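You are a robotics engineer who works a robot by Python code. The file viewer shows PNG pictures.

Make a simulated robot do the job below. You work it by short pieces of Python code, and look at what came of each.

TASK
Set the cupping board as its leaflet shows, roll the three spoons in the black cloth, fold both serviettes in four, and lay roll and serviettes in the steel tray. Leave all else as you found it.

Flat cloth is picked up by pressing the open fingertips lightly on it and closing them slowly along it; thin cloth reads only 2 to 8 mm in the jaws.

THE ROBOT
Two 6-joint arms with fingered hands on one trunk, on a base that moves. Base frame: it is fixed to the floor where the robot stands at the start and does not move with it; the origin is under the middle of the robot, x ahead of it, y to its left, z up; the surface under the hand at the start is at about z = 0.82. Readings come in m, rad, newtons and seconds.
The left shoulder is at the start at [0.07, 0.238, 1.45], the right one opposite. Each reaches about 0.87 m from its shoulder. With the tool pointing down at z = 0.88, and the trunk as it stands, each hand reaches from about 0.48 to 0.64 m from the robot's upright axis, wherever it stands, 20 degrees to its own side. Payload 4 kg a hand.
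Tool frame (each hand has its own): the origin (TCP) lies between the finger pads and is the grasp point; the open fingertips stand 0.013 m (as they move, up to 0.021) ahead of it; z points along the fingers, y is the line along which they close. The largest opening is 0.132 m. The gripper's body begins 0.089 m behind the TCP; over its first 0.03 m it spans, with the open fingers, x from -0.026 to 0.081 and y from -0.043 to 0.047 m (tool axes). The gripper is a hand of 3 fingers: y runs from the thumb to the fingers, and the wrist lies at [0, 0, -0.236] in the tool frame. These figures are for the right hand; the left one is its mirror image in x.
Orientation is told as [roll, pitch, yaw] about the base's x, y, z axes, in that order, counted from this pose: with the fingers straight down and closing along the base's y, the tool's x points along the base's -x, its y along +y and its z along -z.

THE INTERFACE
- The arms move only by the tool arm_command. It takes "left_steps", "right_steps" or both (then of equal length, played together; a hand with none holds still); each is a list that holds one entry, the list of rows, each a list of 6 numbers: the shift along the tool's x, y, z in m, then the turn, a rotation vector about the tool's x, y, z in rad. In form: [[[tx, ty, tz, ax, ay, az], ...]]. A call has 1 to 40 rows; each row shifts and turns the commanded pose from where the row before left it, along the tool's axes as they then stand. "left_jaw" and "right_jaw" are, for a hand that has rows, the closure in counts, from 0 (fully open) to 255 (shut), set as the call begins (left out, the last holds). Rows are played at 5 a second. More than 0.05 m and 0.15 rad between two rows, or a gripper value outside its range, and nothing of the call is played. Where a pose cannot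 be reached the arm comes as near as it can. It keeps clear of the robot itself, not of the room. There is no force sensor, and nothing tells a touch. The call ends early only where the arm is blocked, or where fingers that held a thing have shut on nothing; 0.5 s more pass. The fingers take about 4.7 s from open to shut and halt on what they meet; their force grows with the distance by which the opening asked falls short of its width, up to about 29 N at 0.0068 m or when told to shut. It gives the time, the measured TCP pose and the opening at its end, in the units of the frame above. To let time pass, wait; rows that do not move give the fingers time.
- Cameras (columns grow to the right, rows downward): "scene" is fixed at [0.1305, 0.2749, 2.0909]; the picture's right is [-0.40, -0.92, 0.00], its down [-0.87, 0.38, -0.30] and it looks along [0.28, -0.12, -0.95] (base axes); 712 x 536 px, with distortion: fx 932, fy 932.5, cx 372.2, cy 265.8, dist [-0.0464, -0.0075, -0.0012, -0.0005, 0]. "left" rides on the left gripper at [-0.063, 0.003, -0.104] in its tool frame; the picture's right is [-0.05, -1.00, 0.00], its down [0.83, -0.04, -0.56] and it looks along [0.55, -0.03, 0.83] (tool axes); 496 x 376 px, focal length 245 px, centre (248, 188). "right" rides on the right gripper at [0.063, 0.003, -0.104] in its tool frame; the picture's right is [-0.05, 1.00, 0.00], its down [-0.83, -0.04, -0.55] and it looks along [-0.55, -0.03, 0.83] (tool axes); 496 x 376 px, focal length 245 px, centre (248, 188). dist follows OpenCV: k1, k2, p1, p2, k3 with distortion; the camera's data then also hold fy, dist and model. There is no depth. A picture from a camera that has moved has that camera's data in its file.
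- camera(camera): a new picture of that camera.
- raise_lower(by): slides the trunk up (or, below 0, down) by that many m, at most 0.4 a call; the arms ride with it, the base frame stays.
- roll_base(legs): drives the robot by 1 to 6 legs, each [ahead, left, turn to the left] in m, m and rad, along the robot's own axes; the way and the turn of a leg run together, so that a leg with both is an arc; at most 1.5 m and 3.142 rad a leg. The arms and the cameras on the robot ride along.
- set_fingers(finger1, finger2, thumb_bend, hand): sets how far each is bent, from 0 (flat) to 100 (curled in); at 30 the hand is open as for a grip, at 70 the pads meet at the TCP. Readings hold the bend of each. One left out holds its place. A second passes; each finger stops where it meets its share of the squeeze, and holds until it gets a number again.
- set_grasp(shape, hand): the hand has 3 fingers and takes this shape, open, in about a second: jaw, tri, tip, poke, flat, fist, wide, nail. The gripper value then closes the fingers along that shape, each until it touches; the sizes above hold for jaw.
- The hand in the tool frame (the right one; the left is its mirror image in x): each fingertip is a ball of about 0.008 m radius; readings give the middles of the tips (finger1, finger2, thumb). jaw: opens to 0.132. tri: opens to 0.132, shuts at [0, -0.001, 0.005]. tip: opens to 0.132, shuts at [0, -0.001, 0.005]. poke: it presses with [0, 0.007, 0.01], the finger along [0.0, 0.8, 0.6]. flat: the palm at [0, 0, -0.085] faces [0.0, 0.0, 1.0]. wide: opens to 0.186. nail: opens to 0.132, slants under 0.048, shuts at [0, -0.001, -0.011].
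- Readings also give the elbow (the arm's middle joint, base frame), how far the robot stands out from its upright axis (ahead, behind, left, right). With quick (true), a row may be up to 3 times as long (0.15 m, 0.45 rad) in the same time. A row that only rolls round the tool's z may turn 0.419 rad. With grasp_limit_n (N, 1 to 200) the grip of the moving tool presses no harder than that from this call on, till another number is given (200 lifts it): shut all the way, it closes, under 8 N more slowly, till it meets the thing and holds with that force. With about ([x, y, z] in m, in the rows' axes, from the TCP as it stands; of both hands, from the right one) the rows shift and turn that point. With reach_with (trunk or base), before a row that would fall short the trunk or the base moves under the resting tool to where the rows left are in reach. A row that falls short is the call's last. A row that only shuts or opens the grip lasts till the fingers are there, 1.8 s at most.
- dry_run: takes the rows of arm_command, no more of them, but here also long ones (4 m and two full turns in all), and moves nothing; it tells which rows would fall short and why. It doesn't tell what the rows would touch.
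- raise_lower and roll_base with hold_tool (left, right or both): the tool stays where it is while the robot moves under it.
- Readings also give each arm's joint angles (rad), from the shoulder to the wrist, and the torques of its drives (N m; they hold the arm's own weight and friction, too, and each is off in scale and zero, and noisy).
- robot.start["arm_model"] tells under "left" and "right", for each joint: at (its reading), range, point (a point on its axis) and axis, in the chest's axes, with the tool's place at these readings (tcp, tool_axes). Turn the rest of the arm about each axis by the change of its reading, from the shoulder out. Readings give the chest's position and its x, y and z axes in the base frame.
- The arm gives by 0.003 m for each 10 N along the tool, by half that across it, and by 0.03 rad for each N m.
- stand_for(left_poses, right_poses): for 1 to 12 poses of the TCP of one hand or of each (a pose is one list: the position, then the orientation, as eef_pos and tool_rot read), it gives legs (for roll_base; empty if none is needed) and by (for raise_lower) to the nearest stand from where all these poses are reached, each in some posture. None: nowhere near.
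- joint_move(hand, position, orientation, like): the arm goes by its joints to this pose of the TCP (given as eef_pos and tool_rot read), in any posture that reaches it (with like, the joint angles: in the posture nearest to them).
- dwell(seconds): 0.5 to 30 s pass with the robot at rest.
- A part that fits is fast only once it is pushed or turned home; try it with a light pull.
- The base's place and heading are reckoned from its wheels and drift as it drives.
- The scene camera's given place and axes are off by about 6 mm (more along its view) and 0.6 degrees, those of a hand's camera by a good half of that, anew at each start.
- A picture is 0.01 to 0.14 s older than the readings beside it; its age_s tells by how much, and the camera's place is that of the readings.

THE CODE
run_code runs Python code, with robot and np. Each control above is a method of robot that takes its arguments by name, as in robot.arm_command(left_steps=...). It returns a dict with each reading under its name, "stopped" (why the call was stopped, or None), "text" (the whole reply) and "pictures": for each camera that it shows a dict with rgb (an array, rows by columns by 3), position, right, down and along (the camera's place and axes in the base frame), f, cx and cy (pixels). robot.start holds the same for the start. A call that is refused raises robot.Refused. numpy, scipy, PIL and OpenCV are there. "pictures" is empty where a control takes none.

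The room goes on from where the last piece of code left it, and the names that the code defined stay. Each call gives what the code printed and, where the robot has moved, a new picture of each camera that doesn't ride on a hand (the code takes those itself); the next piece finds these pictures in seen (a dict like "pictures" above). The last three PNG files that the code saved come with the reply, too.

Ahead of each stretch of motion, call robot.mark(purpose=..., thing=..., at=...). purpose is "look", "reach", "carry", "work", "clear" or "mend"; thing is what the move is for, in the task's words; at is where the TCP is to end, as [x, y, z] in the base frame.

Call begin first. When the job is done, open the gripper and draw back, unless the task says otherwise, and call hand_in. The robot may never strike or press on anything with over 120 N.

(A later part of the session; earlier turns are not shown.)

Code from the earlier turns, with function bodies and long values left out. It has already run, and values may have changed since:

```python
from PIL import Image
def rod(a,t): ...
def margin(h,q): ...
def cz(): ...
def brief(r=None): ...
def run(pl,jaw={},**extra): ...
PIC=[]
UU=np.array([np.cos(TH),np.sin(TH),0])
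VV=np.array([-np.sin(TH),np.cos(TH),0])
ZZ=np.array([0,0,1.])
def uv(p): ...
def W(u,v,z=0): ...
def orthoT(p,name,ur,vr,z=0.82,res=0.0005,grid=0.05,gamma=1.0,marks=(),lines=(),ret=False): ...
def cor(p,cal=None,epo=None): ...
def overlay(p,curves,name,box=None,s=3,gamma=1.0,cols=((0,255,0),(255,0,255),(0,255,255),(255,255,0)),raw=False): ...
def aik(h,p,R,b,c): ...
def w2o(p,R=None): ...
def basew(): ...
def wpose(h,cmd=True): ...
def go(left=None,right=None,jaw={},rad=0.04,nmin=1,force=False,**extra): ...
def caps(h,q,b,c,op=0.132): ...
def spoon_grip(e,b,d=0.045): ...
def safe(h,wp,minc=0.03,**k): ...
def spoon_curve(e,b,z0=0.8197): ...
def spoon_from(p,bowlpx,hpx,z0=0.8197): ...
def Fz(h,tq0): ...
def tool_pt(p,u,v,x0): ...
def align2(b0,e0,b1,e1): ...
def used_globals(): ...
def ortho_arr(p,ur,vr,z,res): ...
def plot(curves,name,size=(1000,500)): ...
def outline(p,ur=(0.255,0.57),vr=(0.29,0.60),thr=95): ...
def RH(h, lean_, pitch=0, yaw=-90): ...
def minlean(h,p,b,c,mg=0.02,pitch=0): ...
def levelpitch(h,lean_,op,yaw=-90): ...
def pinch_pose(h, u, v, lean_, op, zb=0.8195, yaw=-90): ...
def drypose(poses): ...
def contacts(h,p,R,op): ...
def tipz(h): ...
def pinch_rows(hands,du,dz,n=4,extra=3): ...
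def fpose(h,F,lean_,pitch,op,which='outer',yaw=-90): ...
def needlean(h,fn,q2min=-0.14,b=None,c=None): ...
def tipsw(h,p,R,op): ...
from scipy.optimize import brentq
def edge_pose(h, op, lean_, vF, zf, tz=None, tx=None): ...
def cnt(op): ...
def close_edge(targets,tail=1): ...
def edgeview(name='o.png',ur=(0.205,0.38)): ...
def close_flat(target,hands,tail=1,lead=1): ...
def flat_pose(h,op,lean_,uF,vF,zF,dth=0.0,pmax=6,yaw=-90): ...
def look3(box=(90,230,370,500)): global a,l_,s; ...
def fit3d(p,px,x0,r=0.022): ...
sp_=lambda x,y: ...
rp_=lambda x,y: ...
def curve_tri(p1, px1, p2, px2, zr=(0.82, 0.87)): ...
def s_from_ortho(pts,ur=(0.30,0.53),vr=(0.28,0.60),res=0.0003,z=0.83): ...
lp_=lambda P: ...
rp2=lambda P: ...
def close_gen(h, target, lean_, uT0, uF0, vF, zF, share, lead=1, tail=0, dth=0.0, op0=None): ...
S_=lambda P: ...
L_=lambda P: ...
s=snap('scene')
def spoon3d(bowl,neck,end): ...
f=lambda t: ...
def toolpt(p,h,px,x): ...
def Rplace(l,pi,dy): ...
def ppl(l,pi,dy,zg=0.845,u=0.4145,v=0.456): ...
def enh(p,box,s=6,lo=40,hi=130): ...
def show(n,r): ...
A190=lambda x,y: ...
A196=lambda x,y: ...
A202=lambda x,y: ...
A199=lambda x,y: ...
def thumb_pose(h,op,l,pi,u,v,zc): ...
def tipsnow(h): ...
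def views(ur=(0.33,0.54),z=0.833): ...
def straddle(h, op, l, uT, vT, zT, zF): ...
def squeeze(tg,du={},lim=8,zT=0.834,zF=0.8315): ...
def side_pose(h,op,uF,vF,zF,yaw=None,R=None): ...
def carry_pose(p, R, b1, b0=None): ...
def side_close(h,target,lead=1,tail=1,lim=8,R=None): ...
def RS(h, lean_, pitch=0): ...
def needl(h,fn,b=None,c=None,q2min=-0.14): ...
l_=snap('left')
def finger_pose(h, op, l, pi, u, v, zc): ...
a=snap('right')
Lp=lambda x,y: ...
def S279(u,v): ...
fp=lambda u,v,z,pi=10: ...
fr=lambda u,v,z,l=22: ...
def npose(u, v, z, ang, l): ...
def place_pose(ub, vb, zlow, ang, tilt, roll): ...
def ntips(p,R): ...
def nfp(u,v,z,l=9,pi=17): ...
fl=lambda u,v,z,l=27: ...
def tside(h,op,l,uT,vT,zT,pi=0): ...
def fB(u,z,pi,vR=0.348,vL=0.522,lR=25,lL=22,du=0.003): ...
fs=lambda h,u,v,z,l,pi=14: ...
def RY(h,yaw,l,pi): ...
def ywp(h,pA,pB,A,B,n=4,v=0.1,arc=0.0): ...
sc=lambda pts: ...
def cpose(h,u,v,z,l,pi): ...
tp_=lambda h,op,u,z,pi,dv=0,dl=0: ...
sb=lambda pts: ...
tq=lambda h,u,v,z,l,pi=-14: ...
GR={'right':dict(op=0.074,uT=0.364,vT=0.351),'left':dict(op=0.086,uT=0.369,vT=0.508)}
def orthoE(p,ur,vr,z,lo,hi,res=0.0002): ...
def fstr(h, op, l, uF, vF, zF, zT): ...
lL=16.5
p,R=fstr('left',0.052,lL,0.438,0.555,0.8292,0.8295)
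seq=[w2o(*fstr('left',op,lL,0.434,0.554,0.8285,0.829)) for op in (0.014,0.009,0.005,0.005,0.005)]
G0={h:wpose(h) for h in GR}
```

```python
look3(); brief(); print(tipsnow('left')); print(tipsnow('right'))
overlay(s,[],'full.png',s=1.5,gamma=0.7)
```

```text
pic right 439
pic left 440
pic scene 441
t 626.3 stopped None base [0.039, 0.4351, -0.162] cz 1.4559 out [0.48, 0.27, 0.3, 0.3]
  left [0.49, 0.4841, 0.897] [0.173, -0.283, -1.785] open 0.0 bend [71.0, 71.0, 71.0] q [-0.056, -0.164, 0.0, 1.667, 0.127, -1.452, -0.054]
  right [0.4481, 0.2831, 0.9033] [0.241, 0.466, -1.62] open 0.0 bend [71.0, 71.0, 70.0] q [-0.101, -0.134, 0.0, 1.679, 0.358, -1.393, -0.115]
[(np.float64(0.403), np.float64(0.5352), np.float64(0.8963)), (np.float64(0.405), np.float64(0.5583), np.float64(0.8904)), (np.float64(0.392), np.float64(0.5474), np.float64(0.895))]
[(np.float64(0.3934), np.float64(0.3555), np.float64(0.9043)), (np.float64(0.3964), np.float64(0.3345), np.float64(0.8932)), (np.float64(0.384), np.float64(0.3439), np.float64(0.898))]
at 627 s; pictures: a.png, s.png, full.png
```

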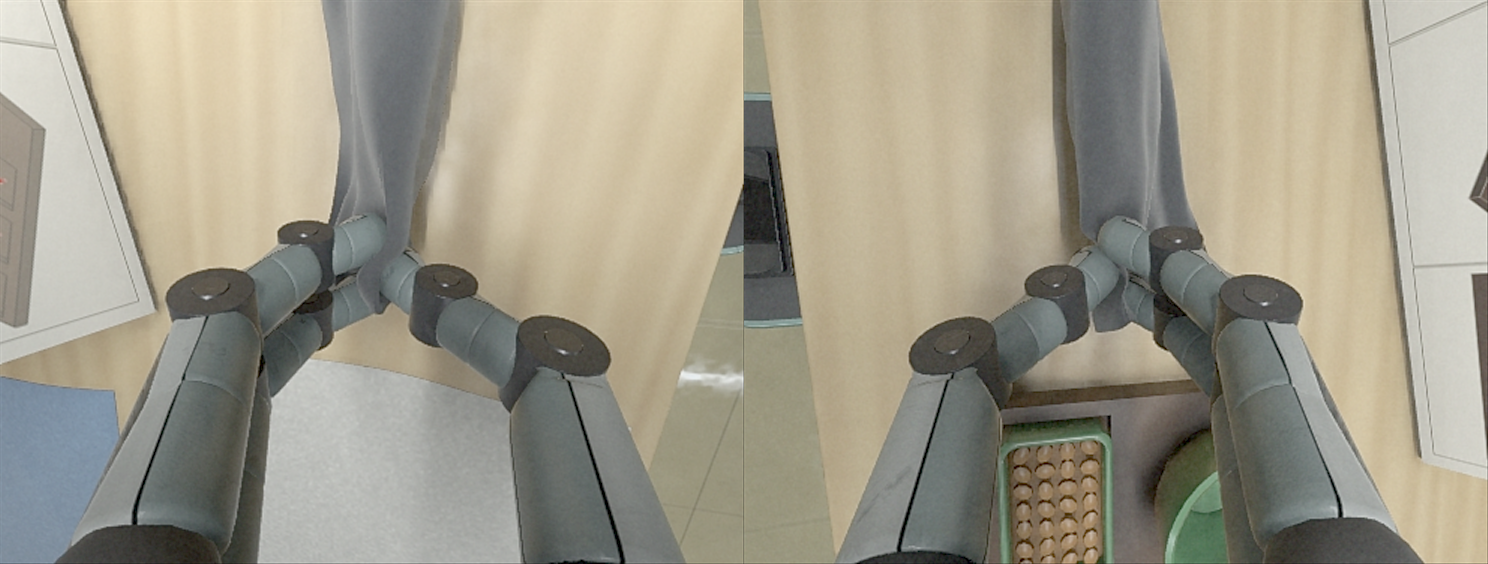

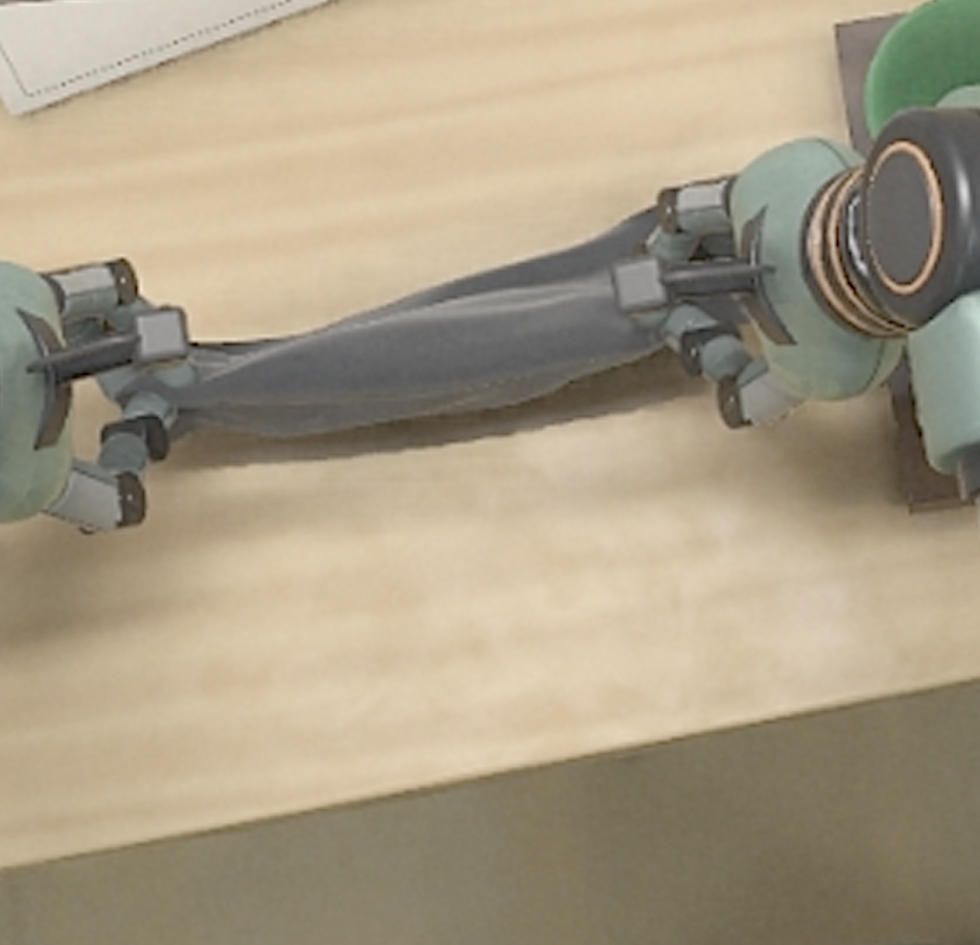

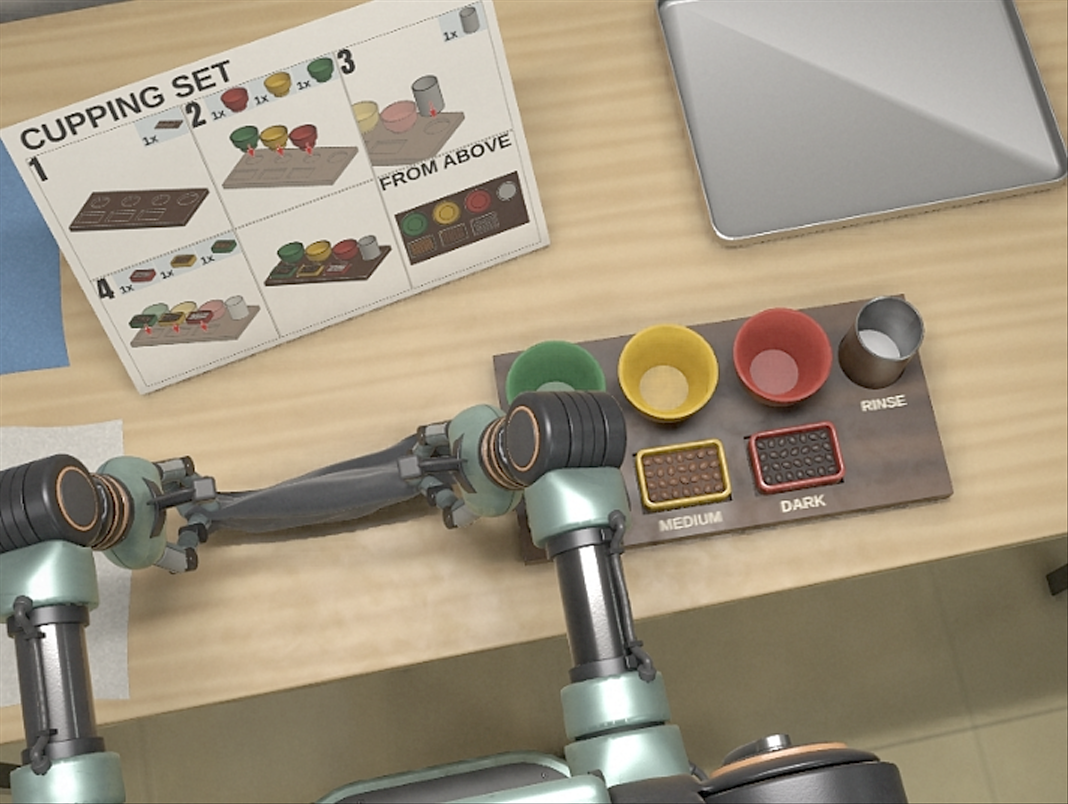

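```python
i0=orthoT(cor(s),None,(0.33,0.49),(0.29,0.60),z=0.821,res=0.00025,grid=0.01,gamma=0.5)
i1=orthoT(cor(l_),None,(0.33,0.49),(0.29,0.60),z=0.821,res=0.00025,grid=0.01,gamma=0.5)
i2=orthoT(cor(a),None,(0.33,0.49),(0.29,0.60),z=0.821,res=0.00025,grid=0.01,gamma=0.5)
i0.save('s.png'); i1.save('a.png'); i2.save('b.png')
for k in (s,l_,a): c=cor(k); print(uv(c['position']),c['position'][2])
```

```text
[0.0702 0.2972] 2.0897138237238533
[0.3852 0.5145] 1.0127649264165342
[0.3681 0.3554] 1.0262117733707807
at 627 s; pictures: s.png, a.png, b.png
```

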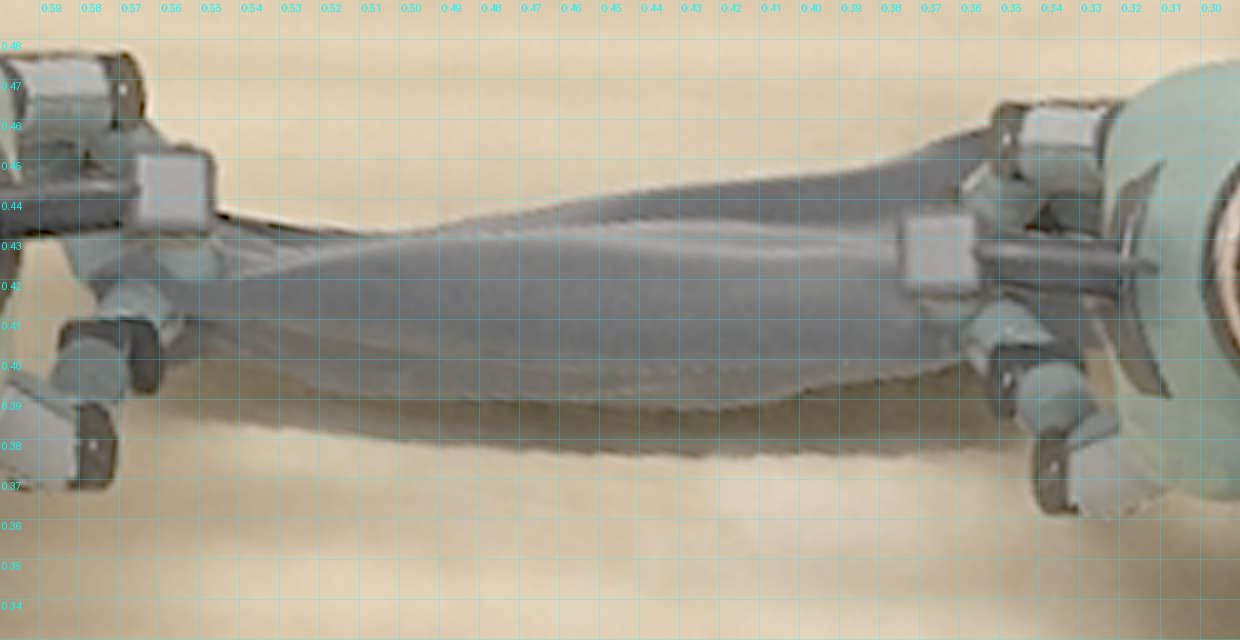

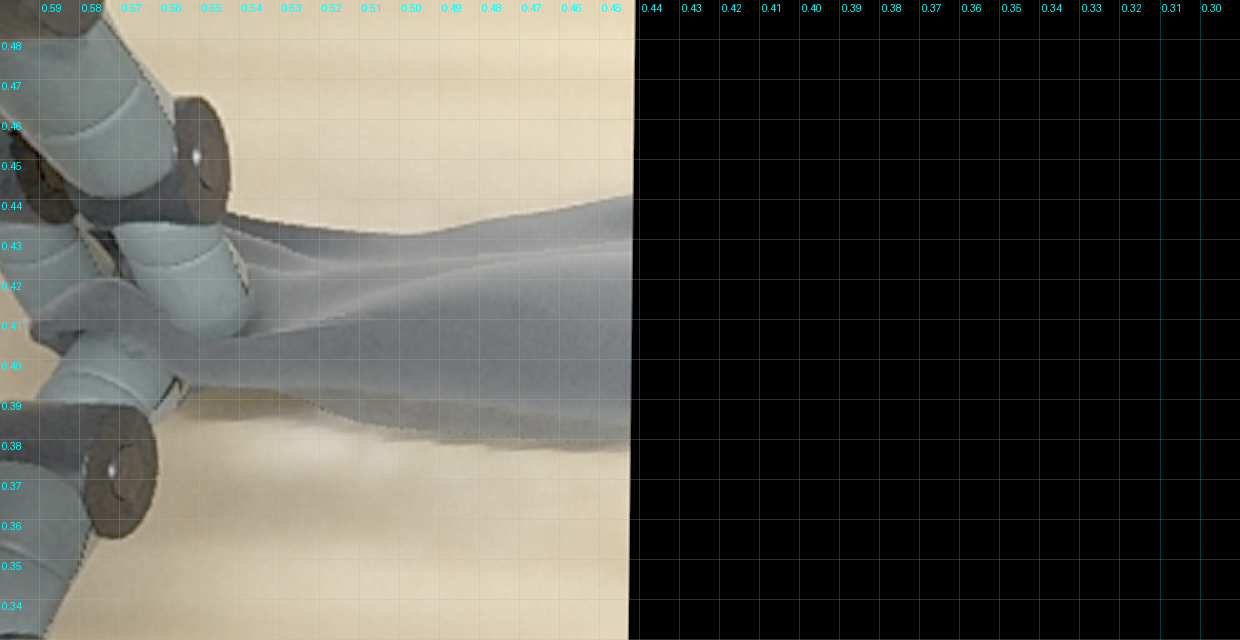

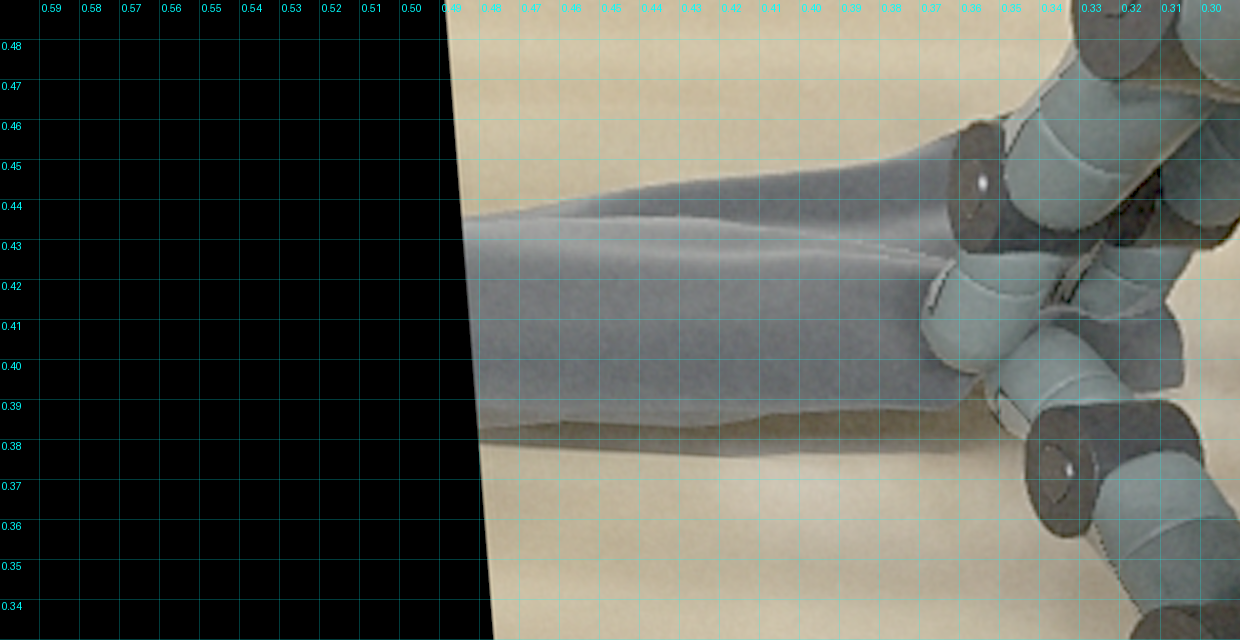

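```python
for h in ('left','right'):
    p,R=wpose(h); print(h,uv(p),p[2],'G0',uv(G0[h][0]),G0[h][0][2], 'axes (u,v,z):',[(round(R[:,i]@UU,2),round(R[:,i]@VV,2),round(R[2,i],2)) for i in range(3)])
```

```text
left [0.398 0.548] 0.8969999999999998 G0 [0.4223 0.5439] 0.8348636279359223 axes (u,v,z): [(np.float64(0.05), np.float64(0.96), np.float64(-0.28)), (np.float64(0.99), np.float64(0.0), np.float64(0.16)), (np.float64(0.16), np.float64(-0.28), np.float64(-0.95))]
right [0.39  0.342] 0.9029999999999998 G0 [0.3992 0.3476] 0.8624999999999996 axes (u,v,z): [(np.float64(-0.1), np.float64(0.89), np.float64(0.45)), (np.float64(0.98), np.float64(0.01), np.float64(0.21)), (np.float64(0.19), np.float64(0.46), np.float64(-0.87))]
at 627 s; pictures: none, as the robot has not moved
```

```python
def bowlclear(h,p,R,op=0.0,b=None,c=None,items=None):
    b=basew() if b is None else b; c=c or cz(); q=aik(h,p,R,b,c)
    items=items or [((0.455,0.22),0.046,0.892)]
    out=[]
    for k,(A,B,r) in caps(h,q,b,c,op).items():
        for t in np.linspace(0,1,9):
            P=A+(B-A)*t
            for (cu,cv),rr,zt in items:
                d=np.hypot(*(uv(P)-np.array([cu,cv])))
                out.append((round(float(np.hypot(max(d-rr,0),max(P[2]-zt,0))-r),3),k))
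    return min(out)
RR_=wpose('right')[1]; RL_=wpose('left')[1]
for u_,z_ in [(0.39,0.935),(0.45,0.885),(0.42,0.86),(0.405,0.842),(0.39,0.842)]:
    print(u_,z_,bowlclear('right',W(u_,0.342,z_),RR_),bowlclear('right',W(u_,0.342,z_),RR_,0.05))
```

```text
0.39 0.935 (0.074, 'f1') (0.07, 'f1')
0.45 0.885 (0.039, 'hand') (0.039, 'hand')
0.42 0.86 (0.024, 'hand') (0.024, 'hand')
0.405 0.842 (0.019, 'hand') (0.019, 'hand')
0.39 0.842 (0.028, 'f1') (0.028, 'f1')
at 627 s; pictures: none, as the robot has not moved
```

```python
robot.mark(purpose='work',thing='roll of spoons in the black cloth (tuck the tail under)',at=list(w2o(W(0.395,0.342,0.845))))
go(left=[(W(0.392,0.548,0.940),RL_,0.05)],right=[(W(0.388,0.342,0.943),RR_,0.05)])
look3()
```

```text
left rows 5 err 0.0019 margins [1.08 0.   0.7  2.73 0.42 2.95] min elbow z 1.139 jump 0.03 q [-0.07 -0.18  0.    1.81  0.11 -1.59 -0.04]
right rows 5 err 0.0001 margins [1.04 0.01 0.71 2.52 0.5  2.89] min elbow z 1.138 jump 0.03 q [-0.11 -0.16  0.    1.8   0.33 -1.51 -0.08]
left hand would fall short: row 4, 5 (row 4: the arm would meet the robot's body; short by 0.009 m and 0.0 rad; no clear posture reaches the last pose from here; it does with the base -0.1 m ahead and 0.0 to the left; it does with the tool turned by [0.052, 0.244, -0.07] rad about the base axes; with reach_with the robot looks for a place from which the rows are in reach)
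left fingertips at the last pose, as now bent (base frame): [[0.487, 0.472, 0.939], [0.493, 0.494, 0.932], [0.478, 0.486, 0.937]]
right fingertips at the last pose, as now bent (base frame): [[0.452, 0.296, 0.945], [0.452, 0.274, 0.934], [0.441, 0.286, 0.938]]
Traceback (most recent call last):
  File "code332", line 2, in <module>
    go(left=[(W(0.392,0.548,0.940),RL_,0.05)],right=[(W(0.388,0.342,0.943),RR_,0.05)])
    ~~^^^^^^^^^^^^^^^^^^^^^^^^^^^^^^^^^^^^^^^^^^^^^^^^^^^^^^^^^^^^^^^^^^^^^^^^^^^^^^^^
  File "code16", line 29, in go
    check(pl); print(r['text']); raise RuntimeError('not in reach')
                                 ^^^^^^^^^^^^^^^^^^^^^^^^^^^^^^^^^^
RuntimeError: not in reach
at 627 s; pictures: scene
```

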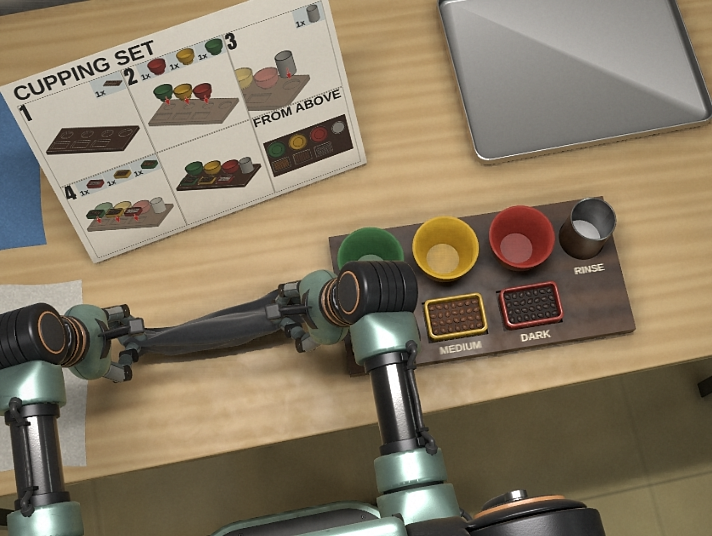

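```python
def addlean(h,R,d): return rod(UU,np.radians(d)*(1 if h=='right' else -1))@R
for h,R_,p_ in (('left',RL_,W(0.394,0.548,0.940)),('right',RR_,W(0.388,0.342,0.943))):
    for d in (0,3,5):
        R2=addlean(h,R_,d); print(h,d,round(R2[:,2]@VV,3),aik(h,p_,R2,basew(),cz()).round(3))
```

```text
left 0 -0.284 [-0.064 -0.177  0.     1.804  0.115 -1.586 -0.041]
left 3 -0.333 [-0.064 -0.134  0.     1.798  0.209 -1.578 -0.024]
left 5 -0.365 [-0.064 -0.105  0.     1.792  0.272 -1.569 -0.014]
right 0 0.461 [-0.11  -0.162  0.     1.804  0.325 -1.508 -0.079]
right 3 0.506 [-0.11  -0.122  0.     1.789  0.416 -1.49  -0.07 ]
right 5 0.535 [-0.11  -0.096  0.     1.778  0.475 -1.476 -0.066]
at 627 s; pictures: none, as the robot has not moved
```

```python
RL2=addlean('left',RL_,3); RR2=addlean('right',RR_,1.5)
robot.mark(purpose='work',thing='roll of spoons in the black cloth (tuck the tail under)',at=list(w2o(W(0.395,0.342,0.845))))
go(left=[(W(0.394,0.548,0.940),RL2,0.05)],right=[(W(0.390,0.342,0.943),RR2,0.05)])
look3()
```

```text
left at [0.4865 0.4848 0.9395] err mm [ 0.1 -0.6 -0.5] deg 0.21 open 0.0 bend [71.0, 71.0, 71.0] cz 1.4559
  right at [0.4479 0.2831 0.944 ] err mm [-0.9  0.3  1. ] deg 0.30 open 0.0 bend [71.0, 71.0, 70.0] cz 1.4559
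pic right 442
pic left 443
pic scene 444
at 629 s; pictures: scene, a.png, s.png
```

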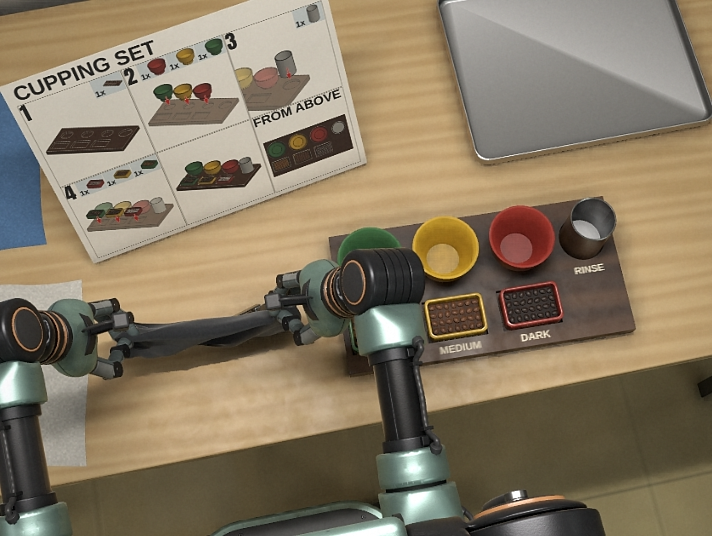

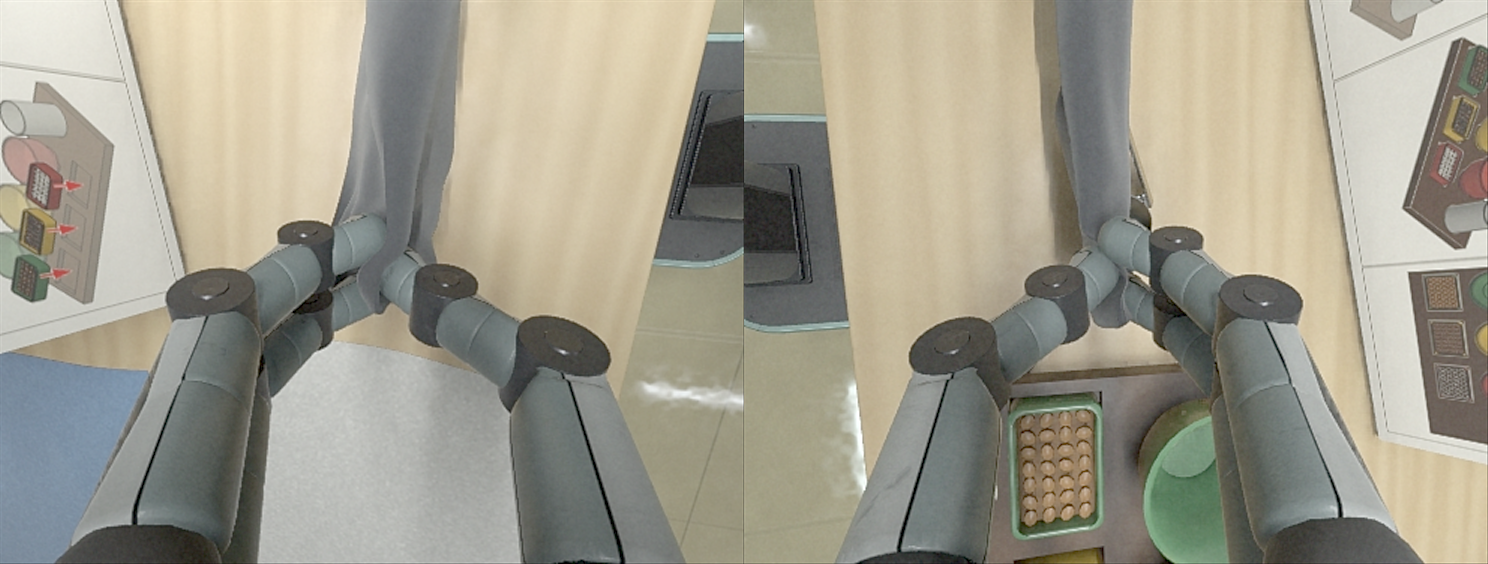

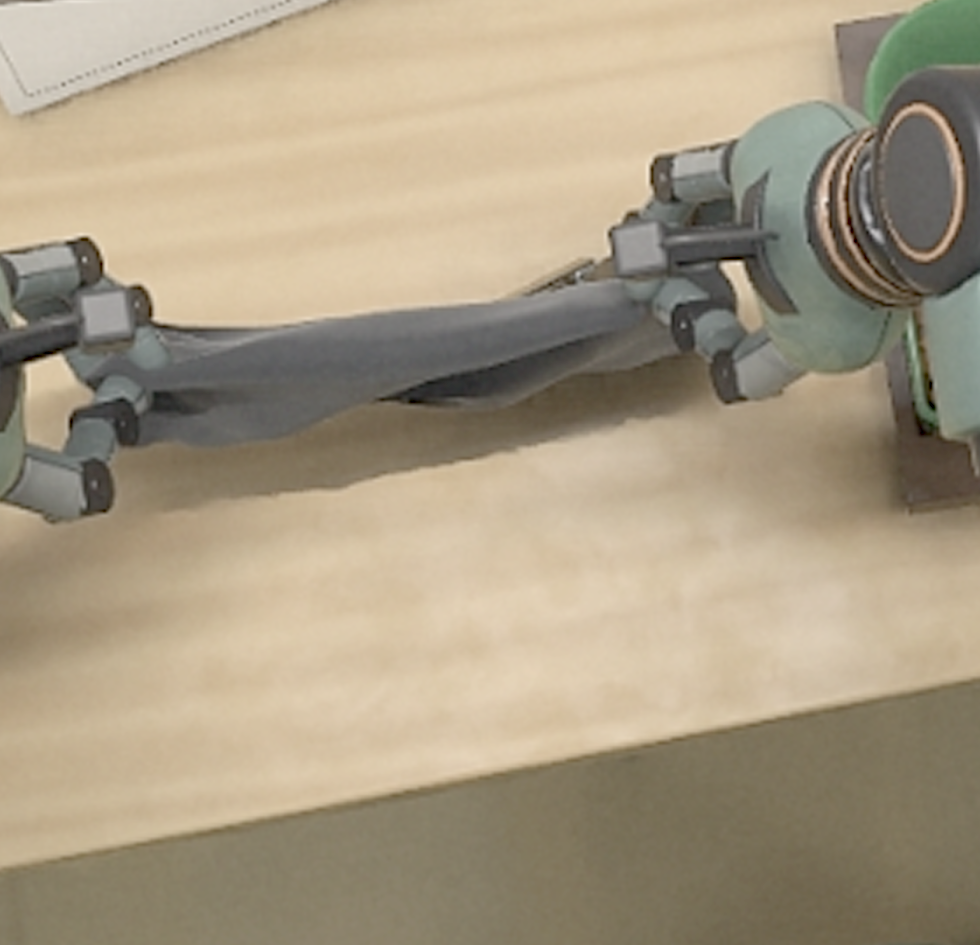

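```python
overlay(s,[],'s.png',box=(110,280,320,390),s=6.5,gamma=0.55)
overlay(a,[],'a.png',box=(170,0,330,240),s=4.5,gamma=0.6)
overlay(l_,[],'b.png',box=(190,0,350,240),s=4.5,gamma=0.6)
```

```text
at 629 s; pictures: s.png, a.png, b.png
```

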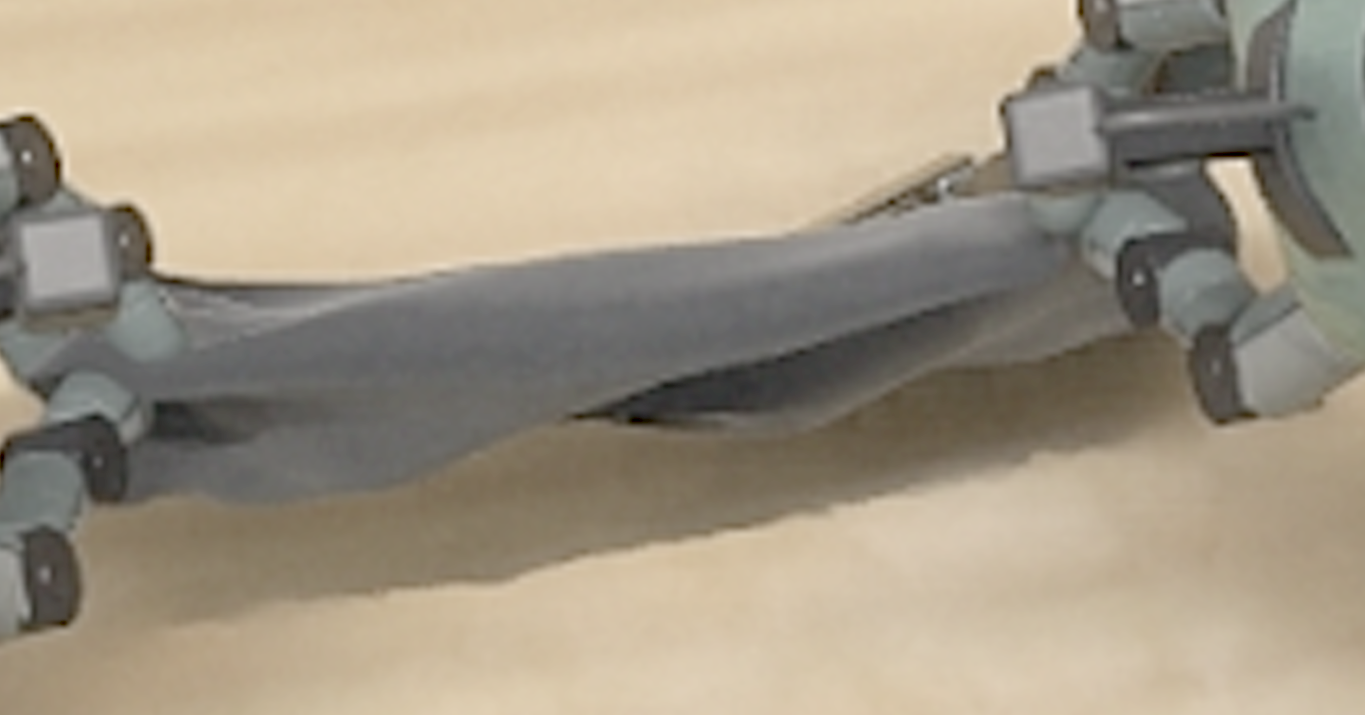

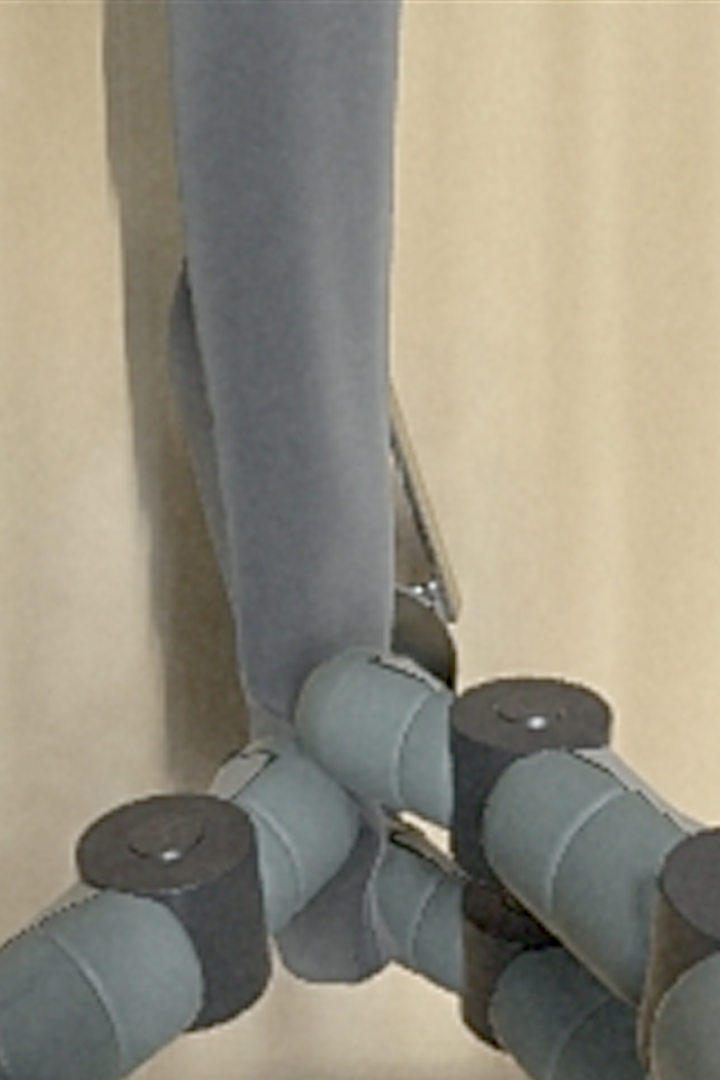

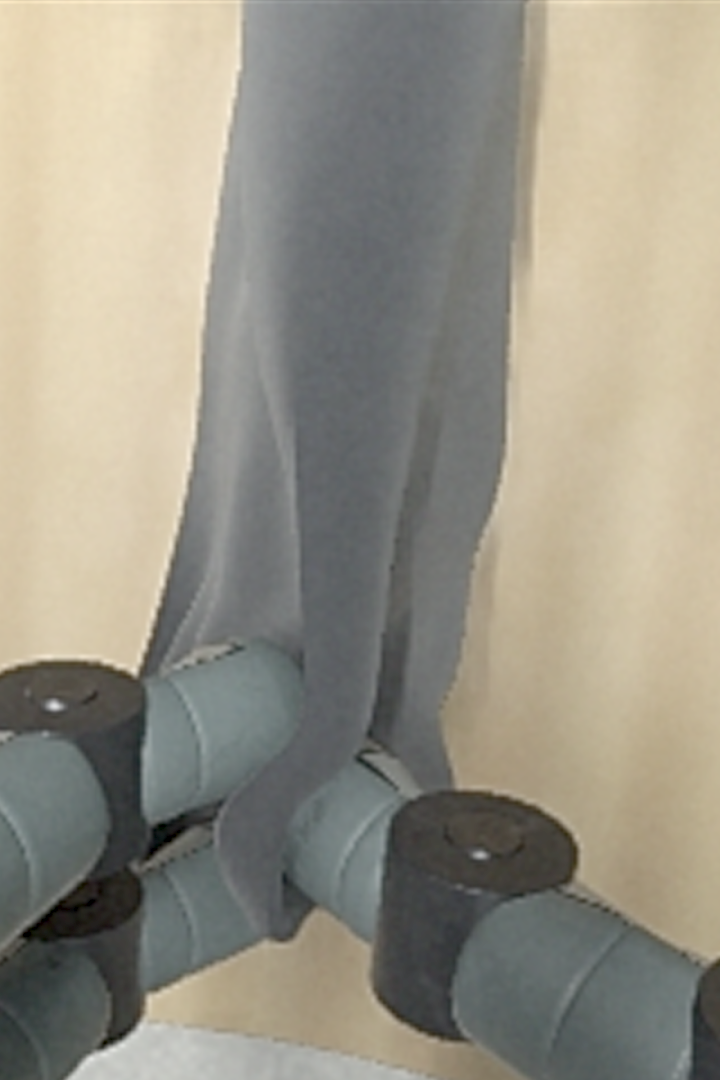

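```python
for h,R_,v_ in (('left',RL2,0.548),('right',RR2,0.342)):
    for u_,z_ in ((0.34,0.93),(0.30,0.89),(0.27,0.85)):
        for d in np.arange(0,30,1.):
            q=aik(h,W(u_,v_,z_),addlean(h,R_,d),basew(),cz())
            if q is not None and q[1]>-0.145: print(h,u_,z_,d,q.round(2),margin(h,q).round(2)); break
```

```text
left 0.34 0.93 1.0 [-0.24 -0.14  0.    1.92  0.23 -1.54 -0.05] [0.92 0.04 0.59 2.63 0.47 2.95]
left 0.3 0.89 1.0 [-0.36 -0.13  0.    1.89  0.24 -1.4  -0.1 ] [0.8  0.04 0.62 2.62 0.61 2.9 ]
left 0.27 0.85 0.0 [-0.42 -0.14  0.    1.82  0.24 -1.26 -0.15] [0.73 0.04 0.7  2.62 0.75 2.86]
right 0.34 0.93 1.0 [-0.26 -0.14  0.    1.89  0.4  -1.45 -0.11] [0.89 0.03 0.63 2.47 0.55 2.89]
right 0.3 0.89 1.0 [-0.37 -0.14  0.    1.85  0.42 -1.32 -0.19] [0.78 0.04 0.67 2.44 0.69 2.82]
right 0.27 0.85 0.0 [-0.43 -0.14  0.    1.76  0.42 -1.19 -0.25] [0.72 0.04 0.75 2.44 0.82 2.75]
at 629 s; pictures: none, as the robot has not moved
```

```python
ids=[k for k in sorted(PIC) if PIC[k].get('cam')=='scene'] if isinstance(PIC,dict) else None
print(type(PIC), list(PIC[0].keys()) if 0 in PIC else None) if isinstance(PIC,dict) else print(type(PIC),list(PIC[0].keys()))
```

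```text
<class 'list'> ['position', 'right', 'down', 'along', 'f', 'cx', 'cy', 'age_s', 'rgb', 'id', 'cam', 'ep']
at 629 s; pictures: none, as the robot has not moved
```

```python
ids=[p['id'] for p in PIC if p['cam']=='scene']; print(ids)
def sheet(idl,name,ur=(0.22,0.58),vr=(0.26,0.64),res=0.001,cols=4):
    ims=[orthoT(cor(PIC[i]),None,ur,vr,z=0.825,res=res,grid=0.05,gamma=0.6) for i in idl]
    w,h_=ims[0].size; rows=(len(ims)+cols-1)//cols; M=Image.new('RGB',(w*cols,h_*rows))
    from PIL import ImageDraw
    for k,im in enumerate(ims):
        d=ImageDraw.Draw(im); d.text((5,h_-14),str(idl[k]),fill=(255,0,0)); M.paste(im,((k%cols)*w,(k//cols)*h_))
    M.save(name)
sel=[i for i in ids if i>90]; sel=sel[::max(1,len(sel)//34)]
sheet([ids[0]]+sel[:11],'a.png'); sheet(sel[11:23],'b.png'); sheet(sel[23:35],'s.png')
```

```text
[2, 3, 71, 76, 78, 80, 81, 88, 90, 92, 94, 97, 99, 102, 105, 108, 113, 116, 119, 124, 127, 129, 132, 135, 138, 141, 144, 147, 150, 156, 159, 162, 165, 168, 171, 174, 177, 180, 183, 186, 189, 192, 195, 198, 201, 204, 207, 210, 213, 216, 219, 222, 225, 228, 231, 234, 237, 240, 243, 246, 252, 255, 259, 262, 265, 270, 273, 276, 279, 282, 285, 288, 291, 294, 297, 300, 303, 306, 309, 312, 315, 318, 321, 324, 327, 330, 333, 336, 339, 342, 345, 348, 351, 354, 357, 360, 363, 366, 369, 372, 375, 378, 381, 384, 387, 390, 393, 396, 399, 402, 405, 408, 411, 414, 417, 420, 423, 426, 429, 432, 435, 438, 441, 444]
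at 629 s; pictures: a.png, b.png, s.png
```

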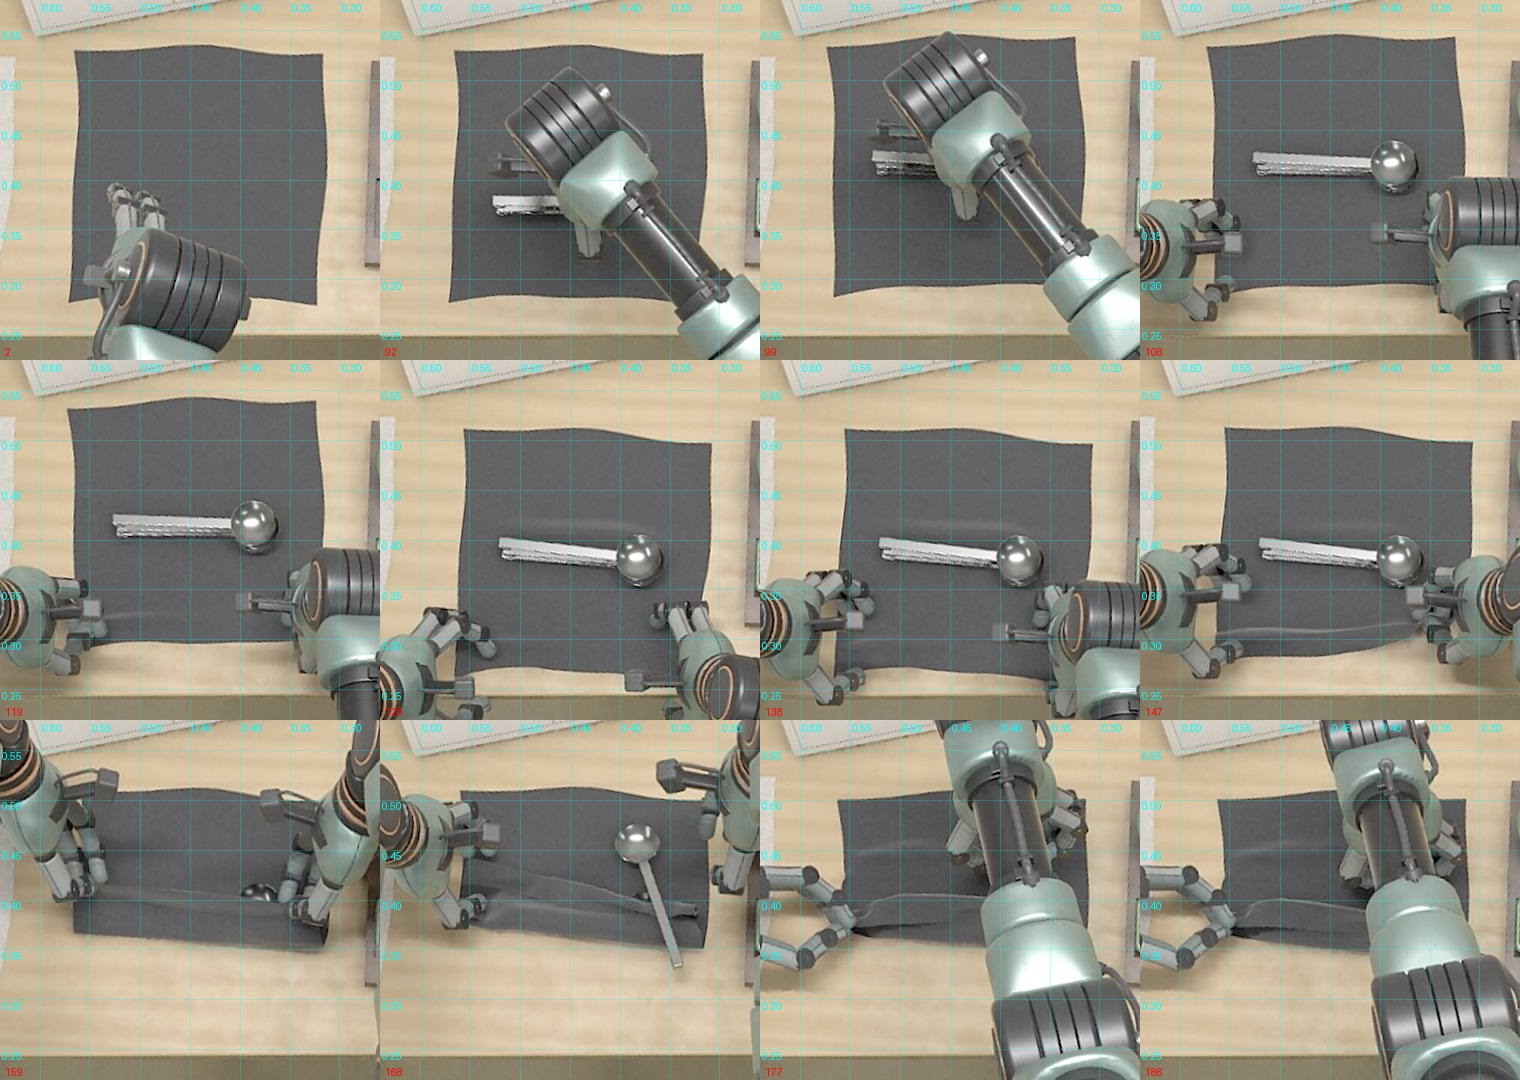

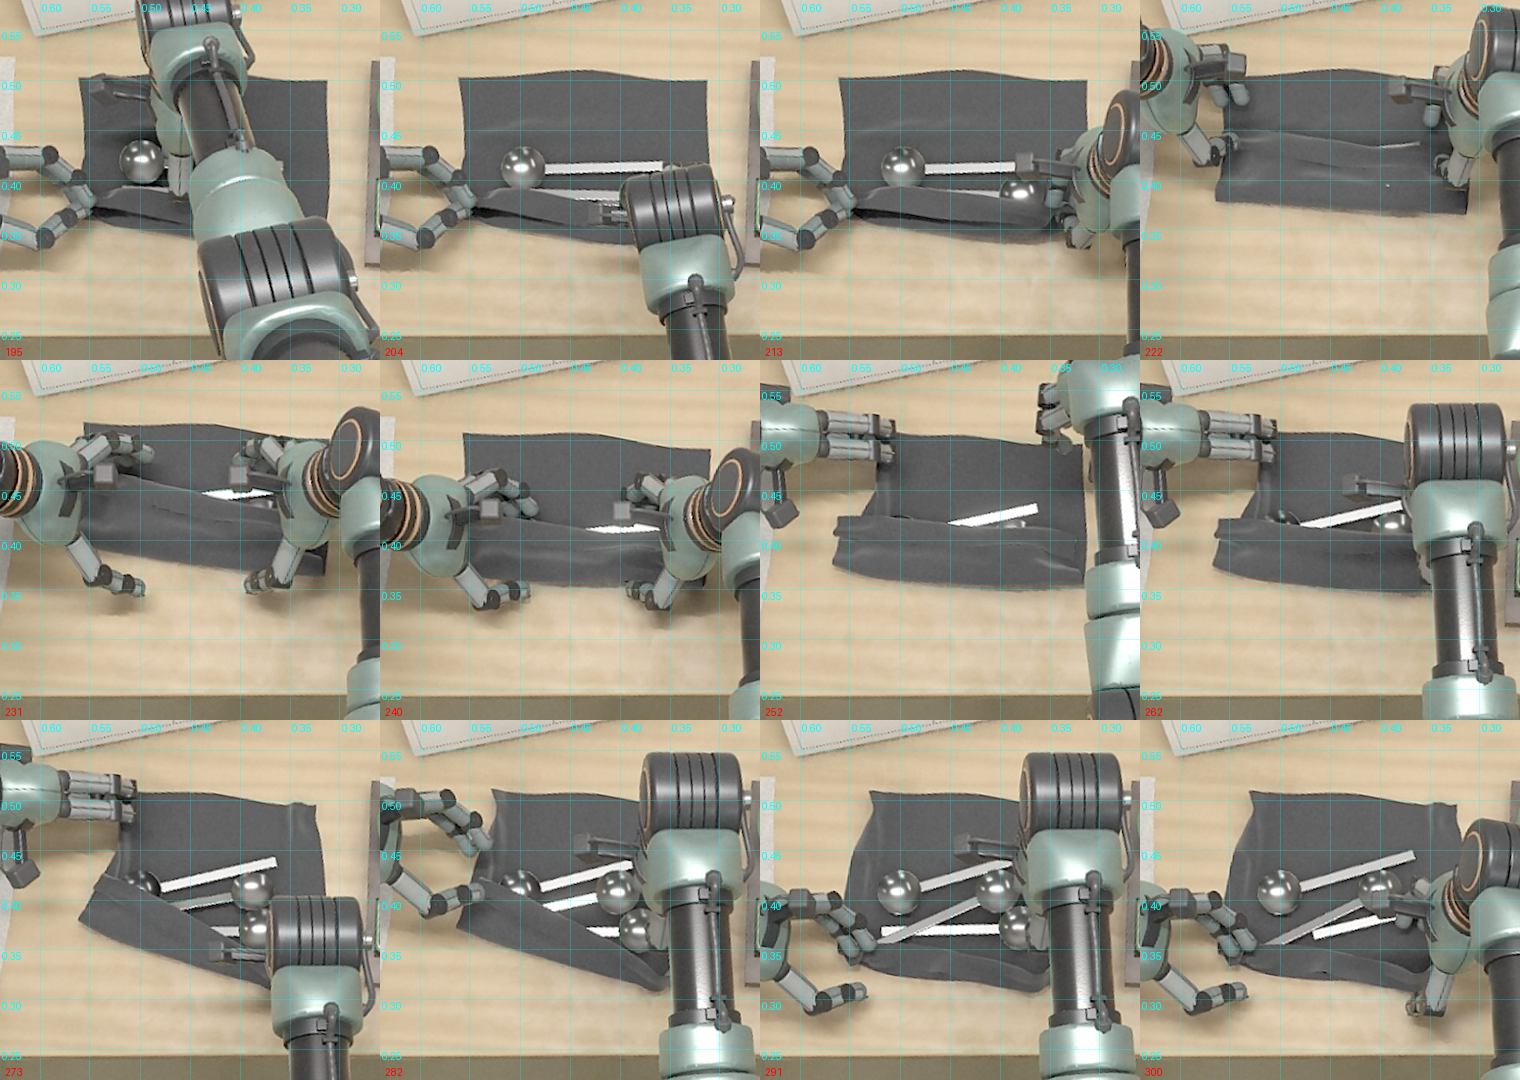

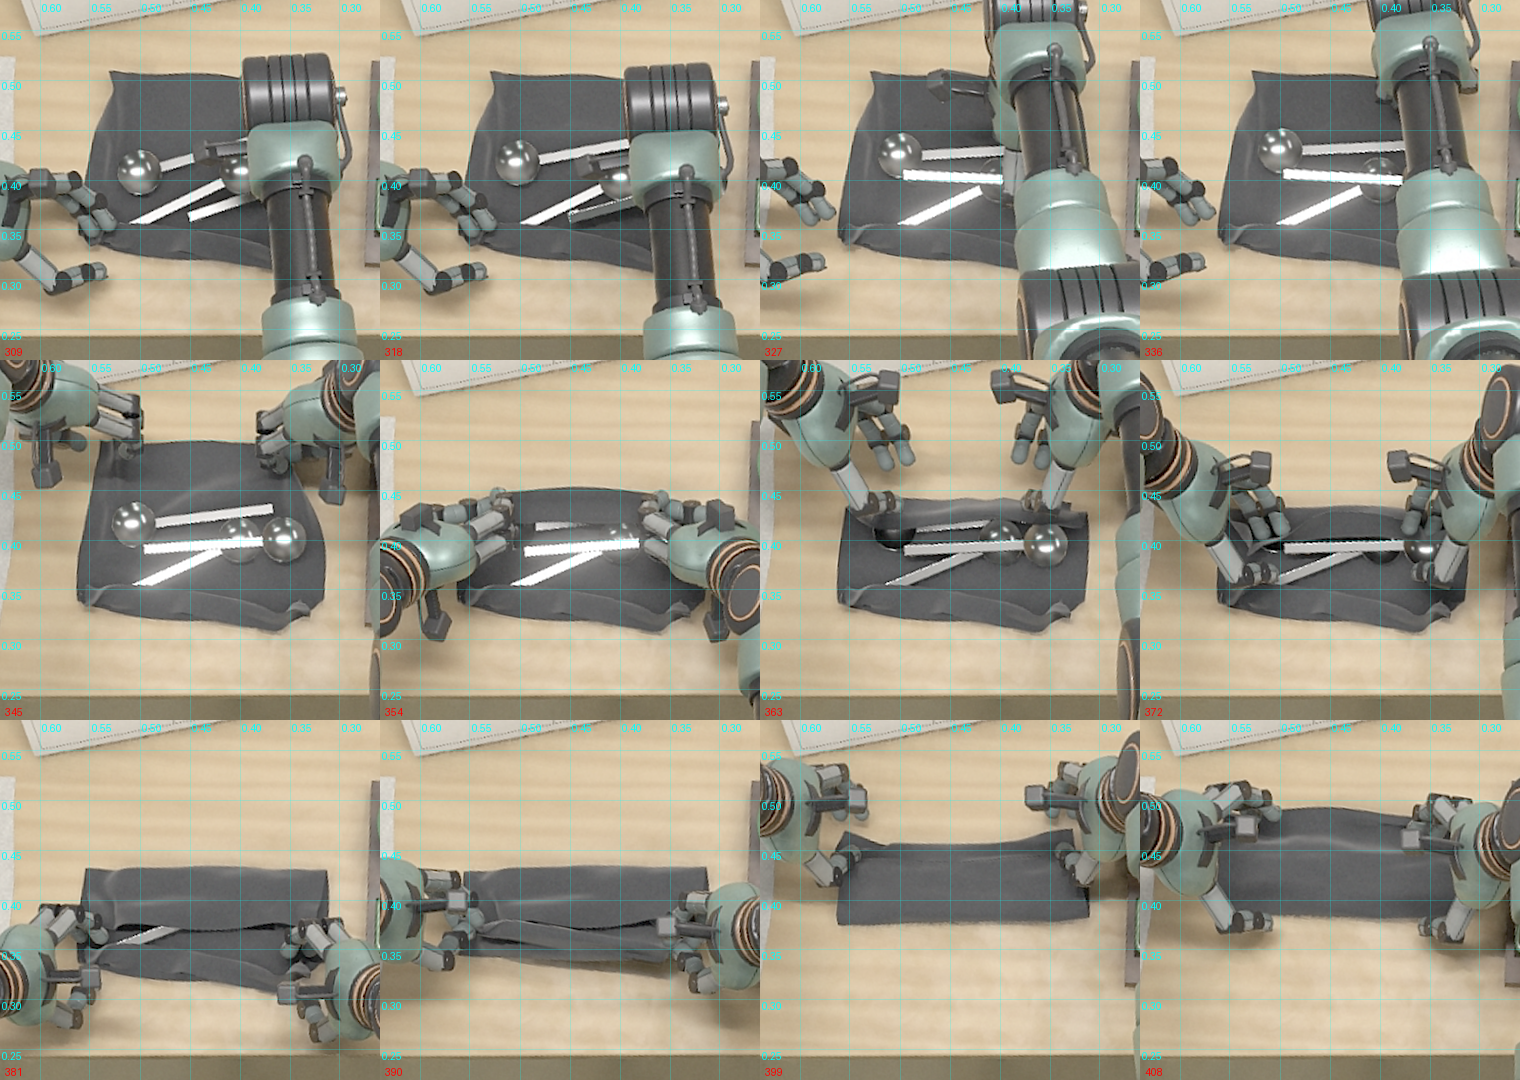

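```python
RL3=addlean('left',RL2,1.5); RR3=addlean('right',RR2,1.5)
robot.mark(purpose='mend',thing='black cloth (draw it off the spoons that slid out)',at=list(w2o(W(0.325,0.342,0.925))))
go(left=[(W(0.325,0.550,0.922),RL3,0.06)],right=[(W(0.325,0.340,0.925),RR3,0.06)])
look3()
```

```text
left at [0.4183 0.4979 0.9215] err mm [-0.4 -0.8 -0.5] deg 0.13 open 0.0 bend [71.0, 71.0, 71.0] cz 1.4559
  right at [0.3838 0.2914 0.926 ] err mm [-0.5 -0.1  1. ] deg 0.14 open 0.0 bend [71.0, 71.0, 70.0] cz 1.4559
pic right 445
pic left 446
pic scene 447
at 633 s; pictures: scene, a.png, s.png
```

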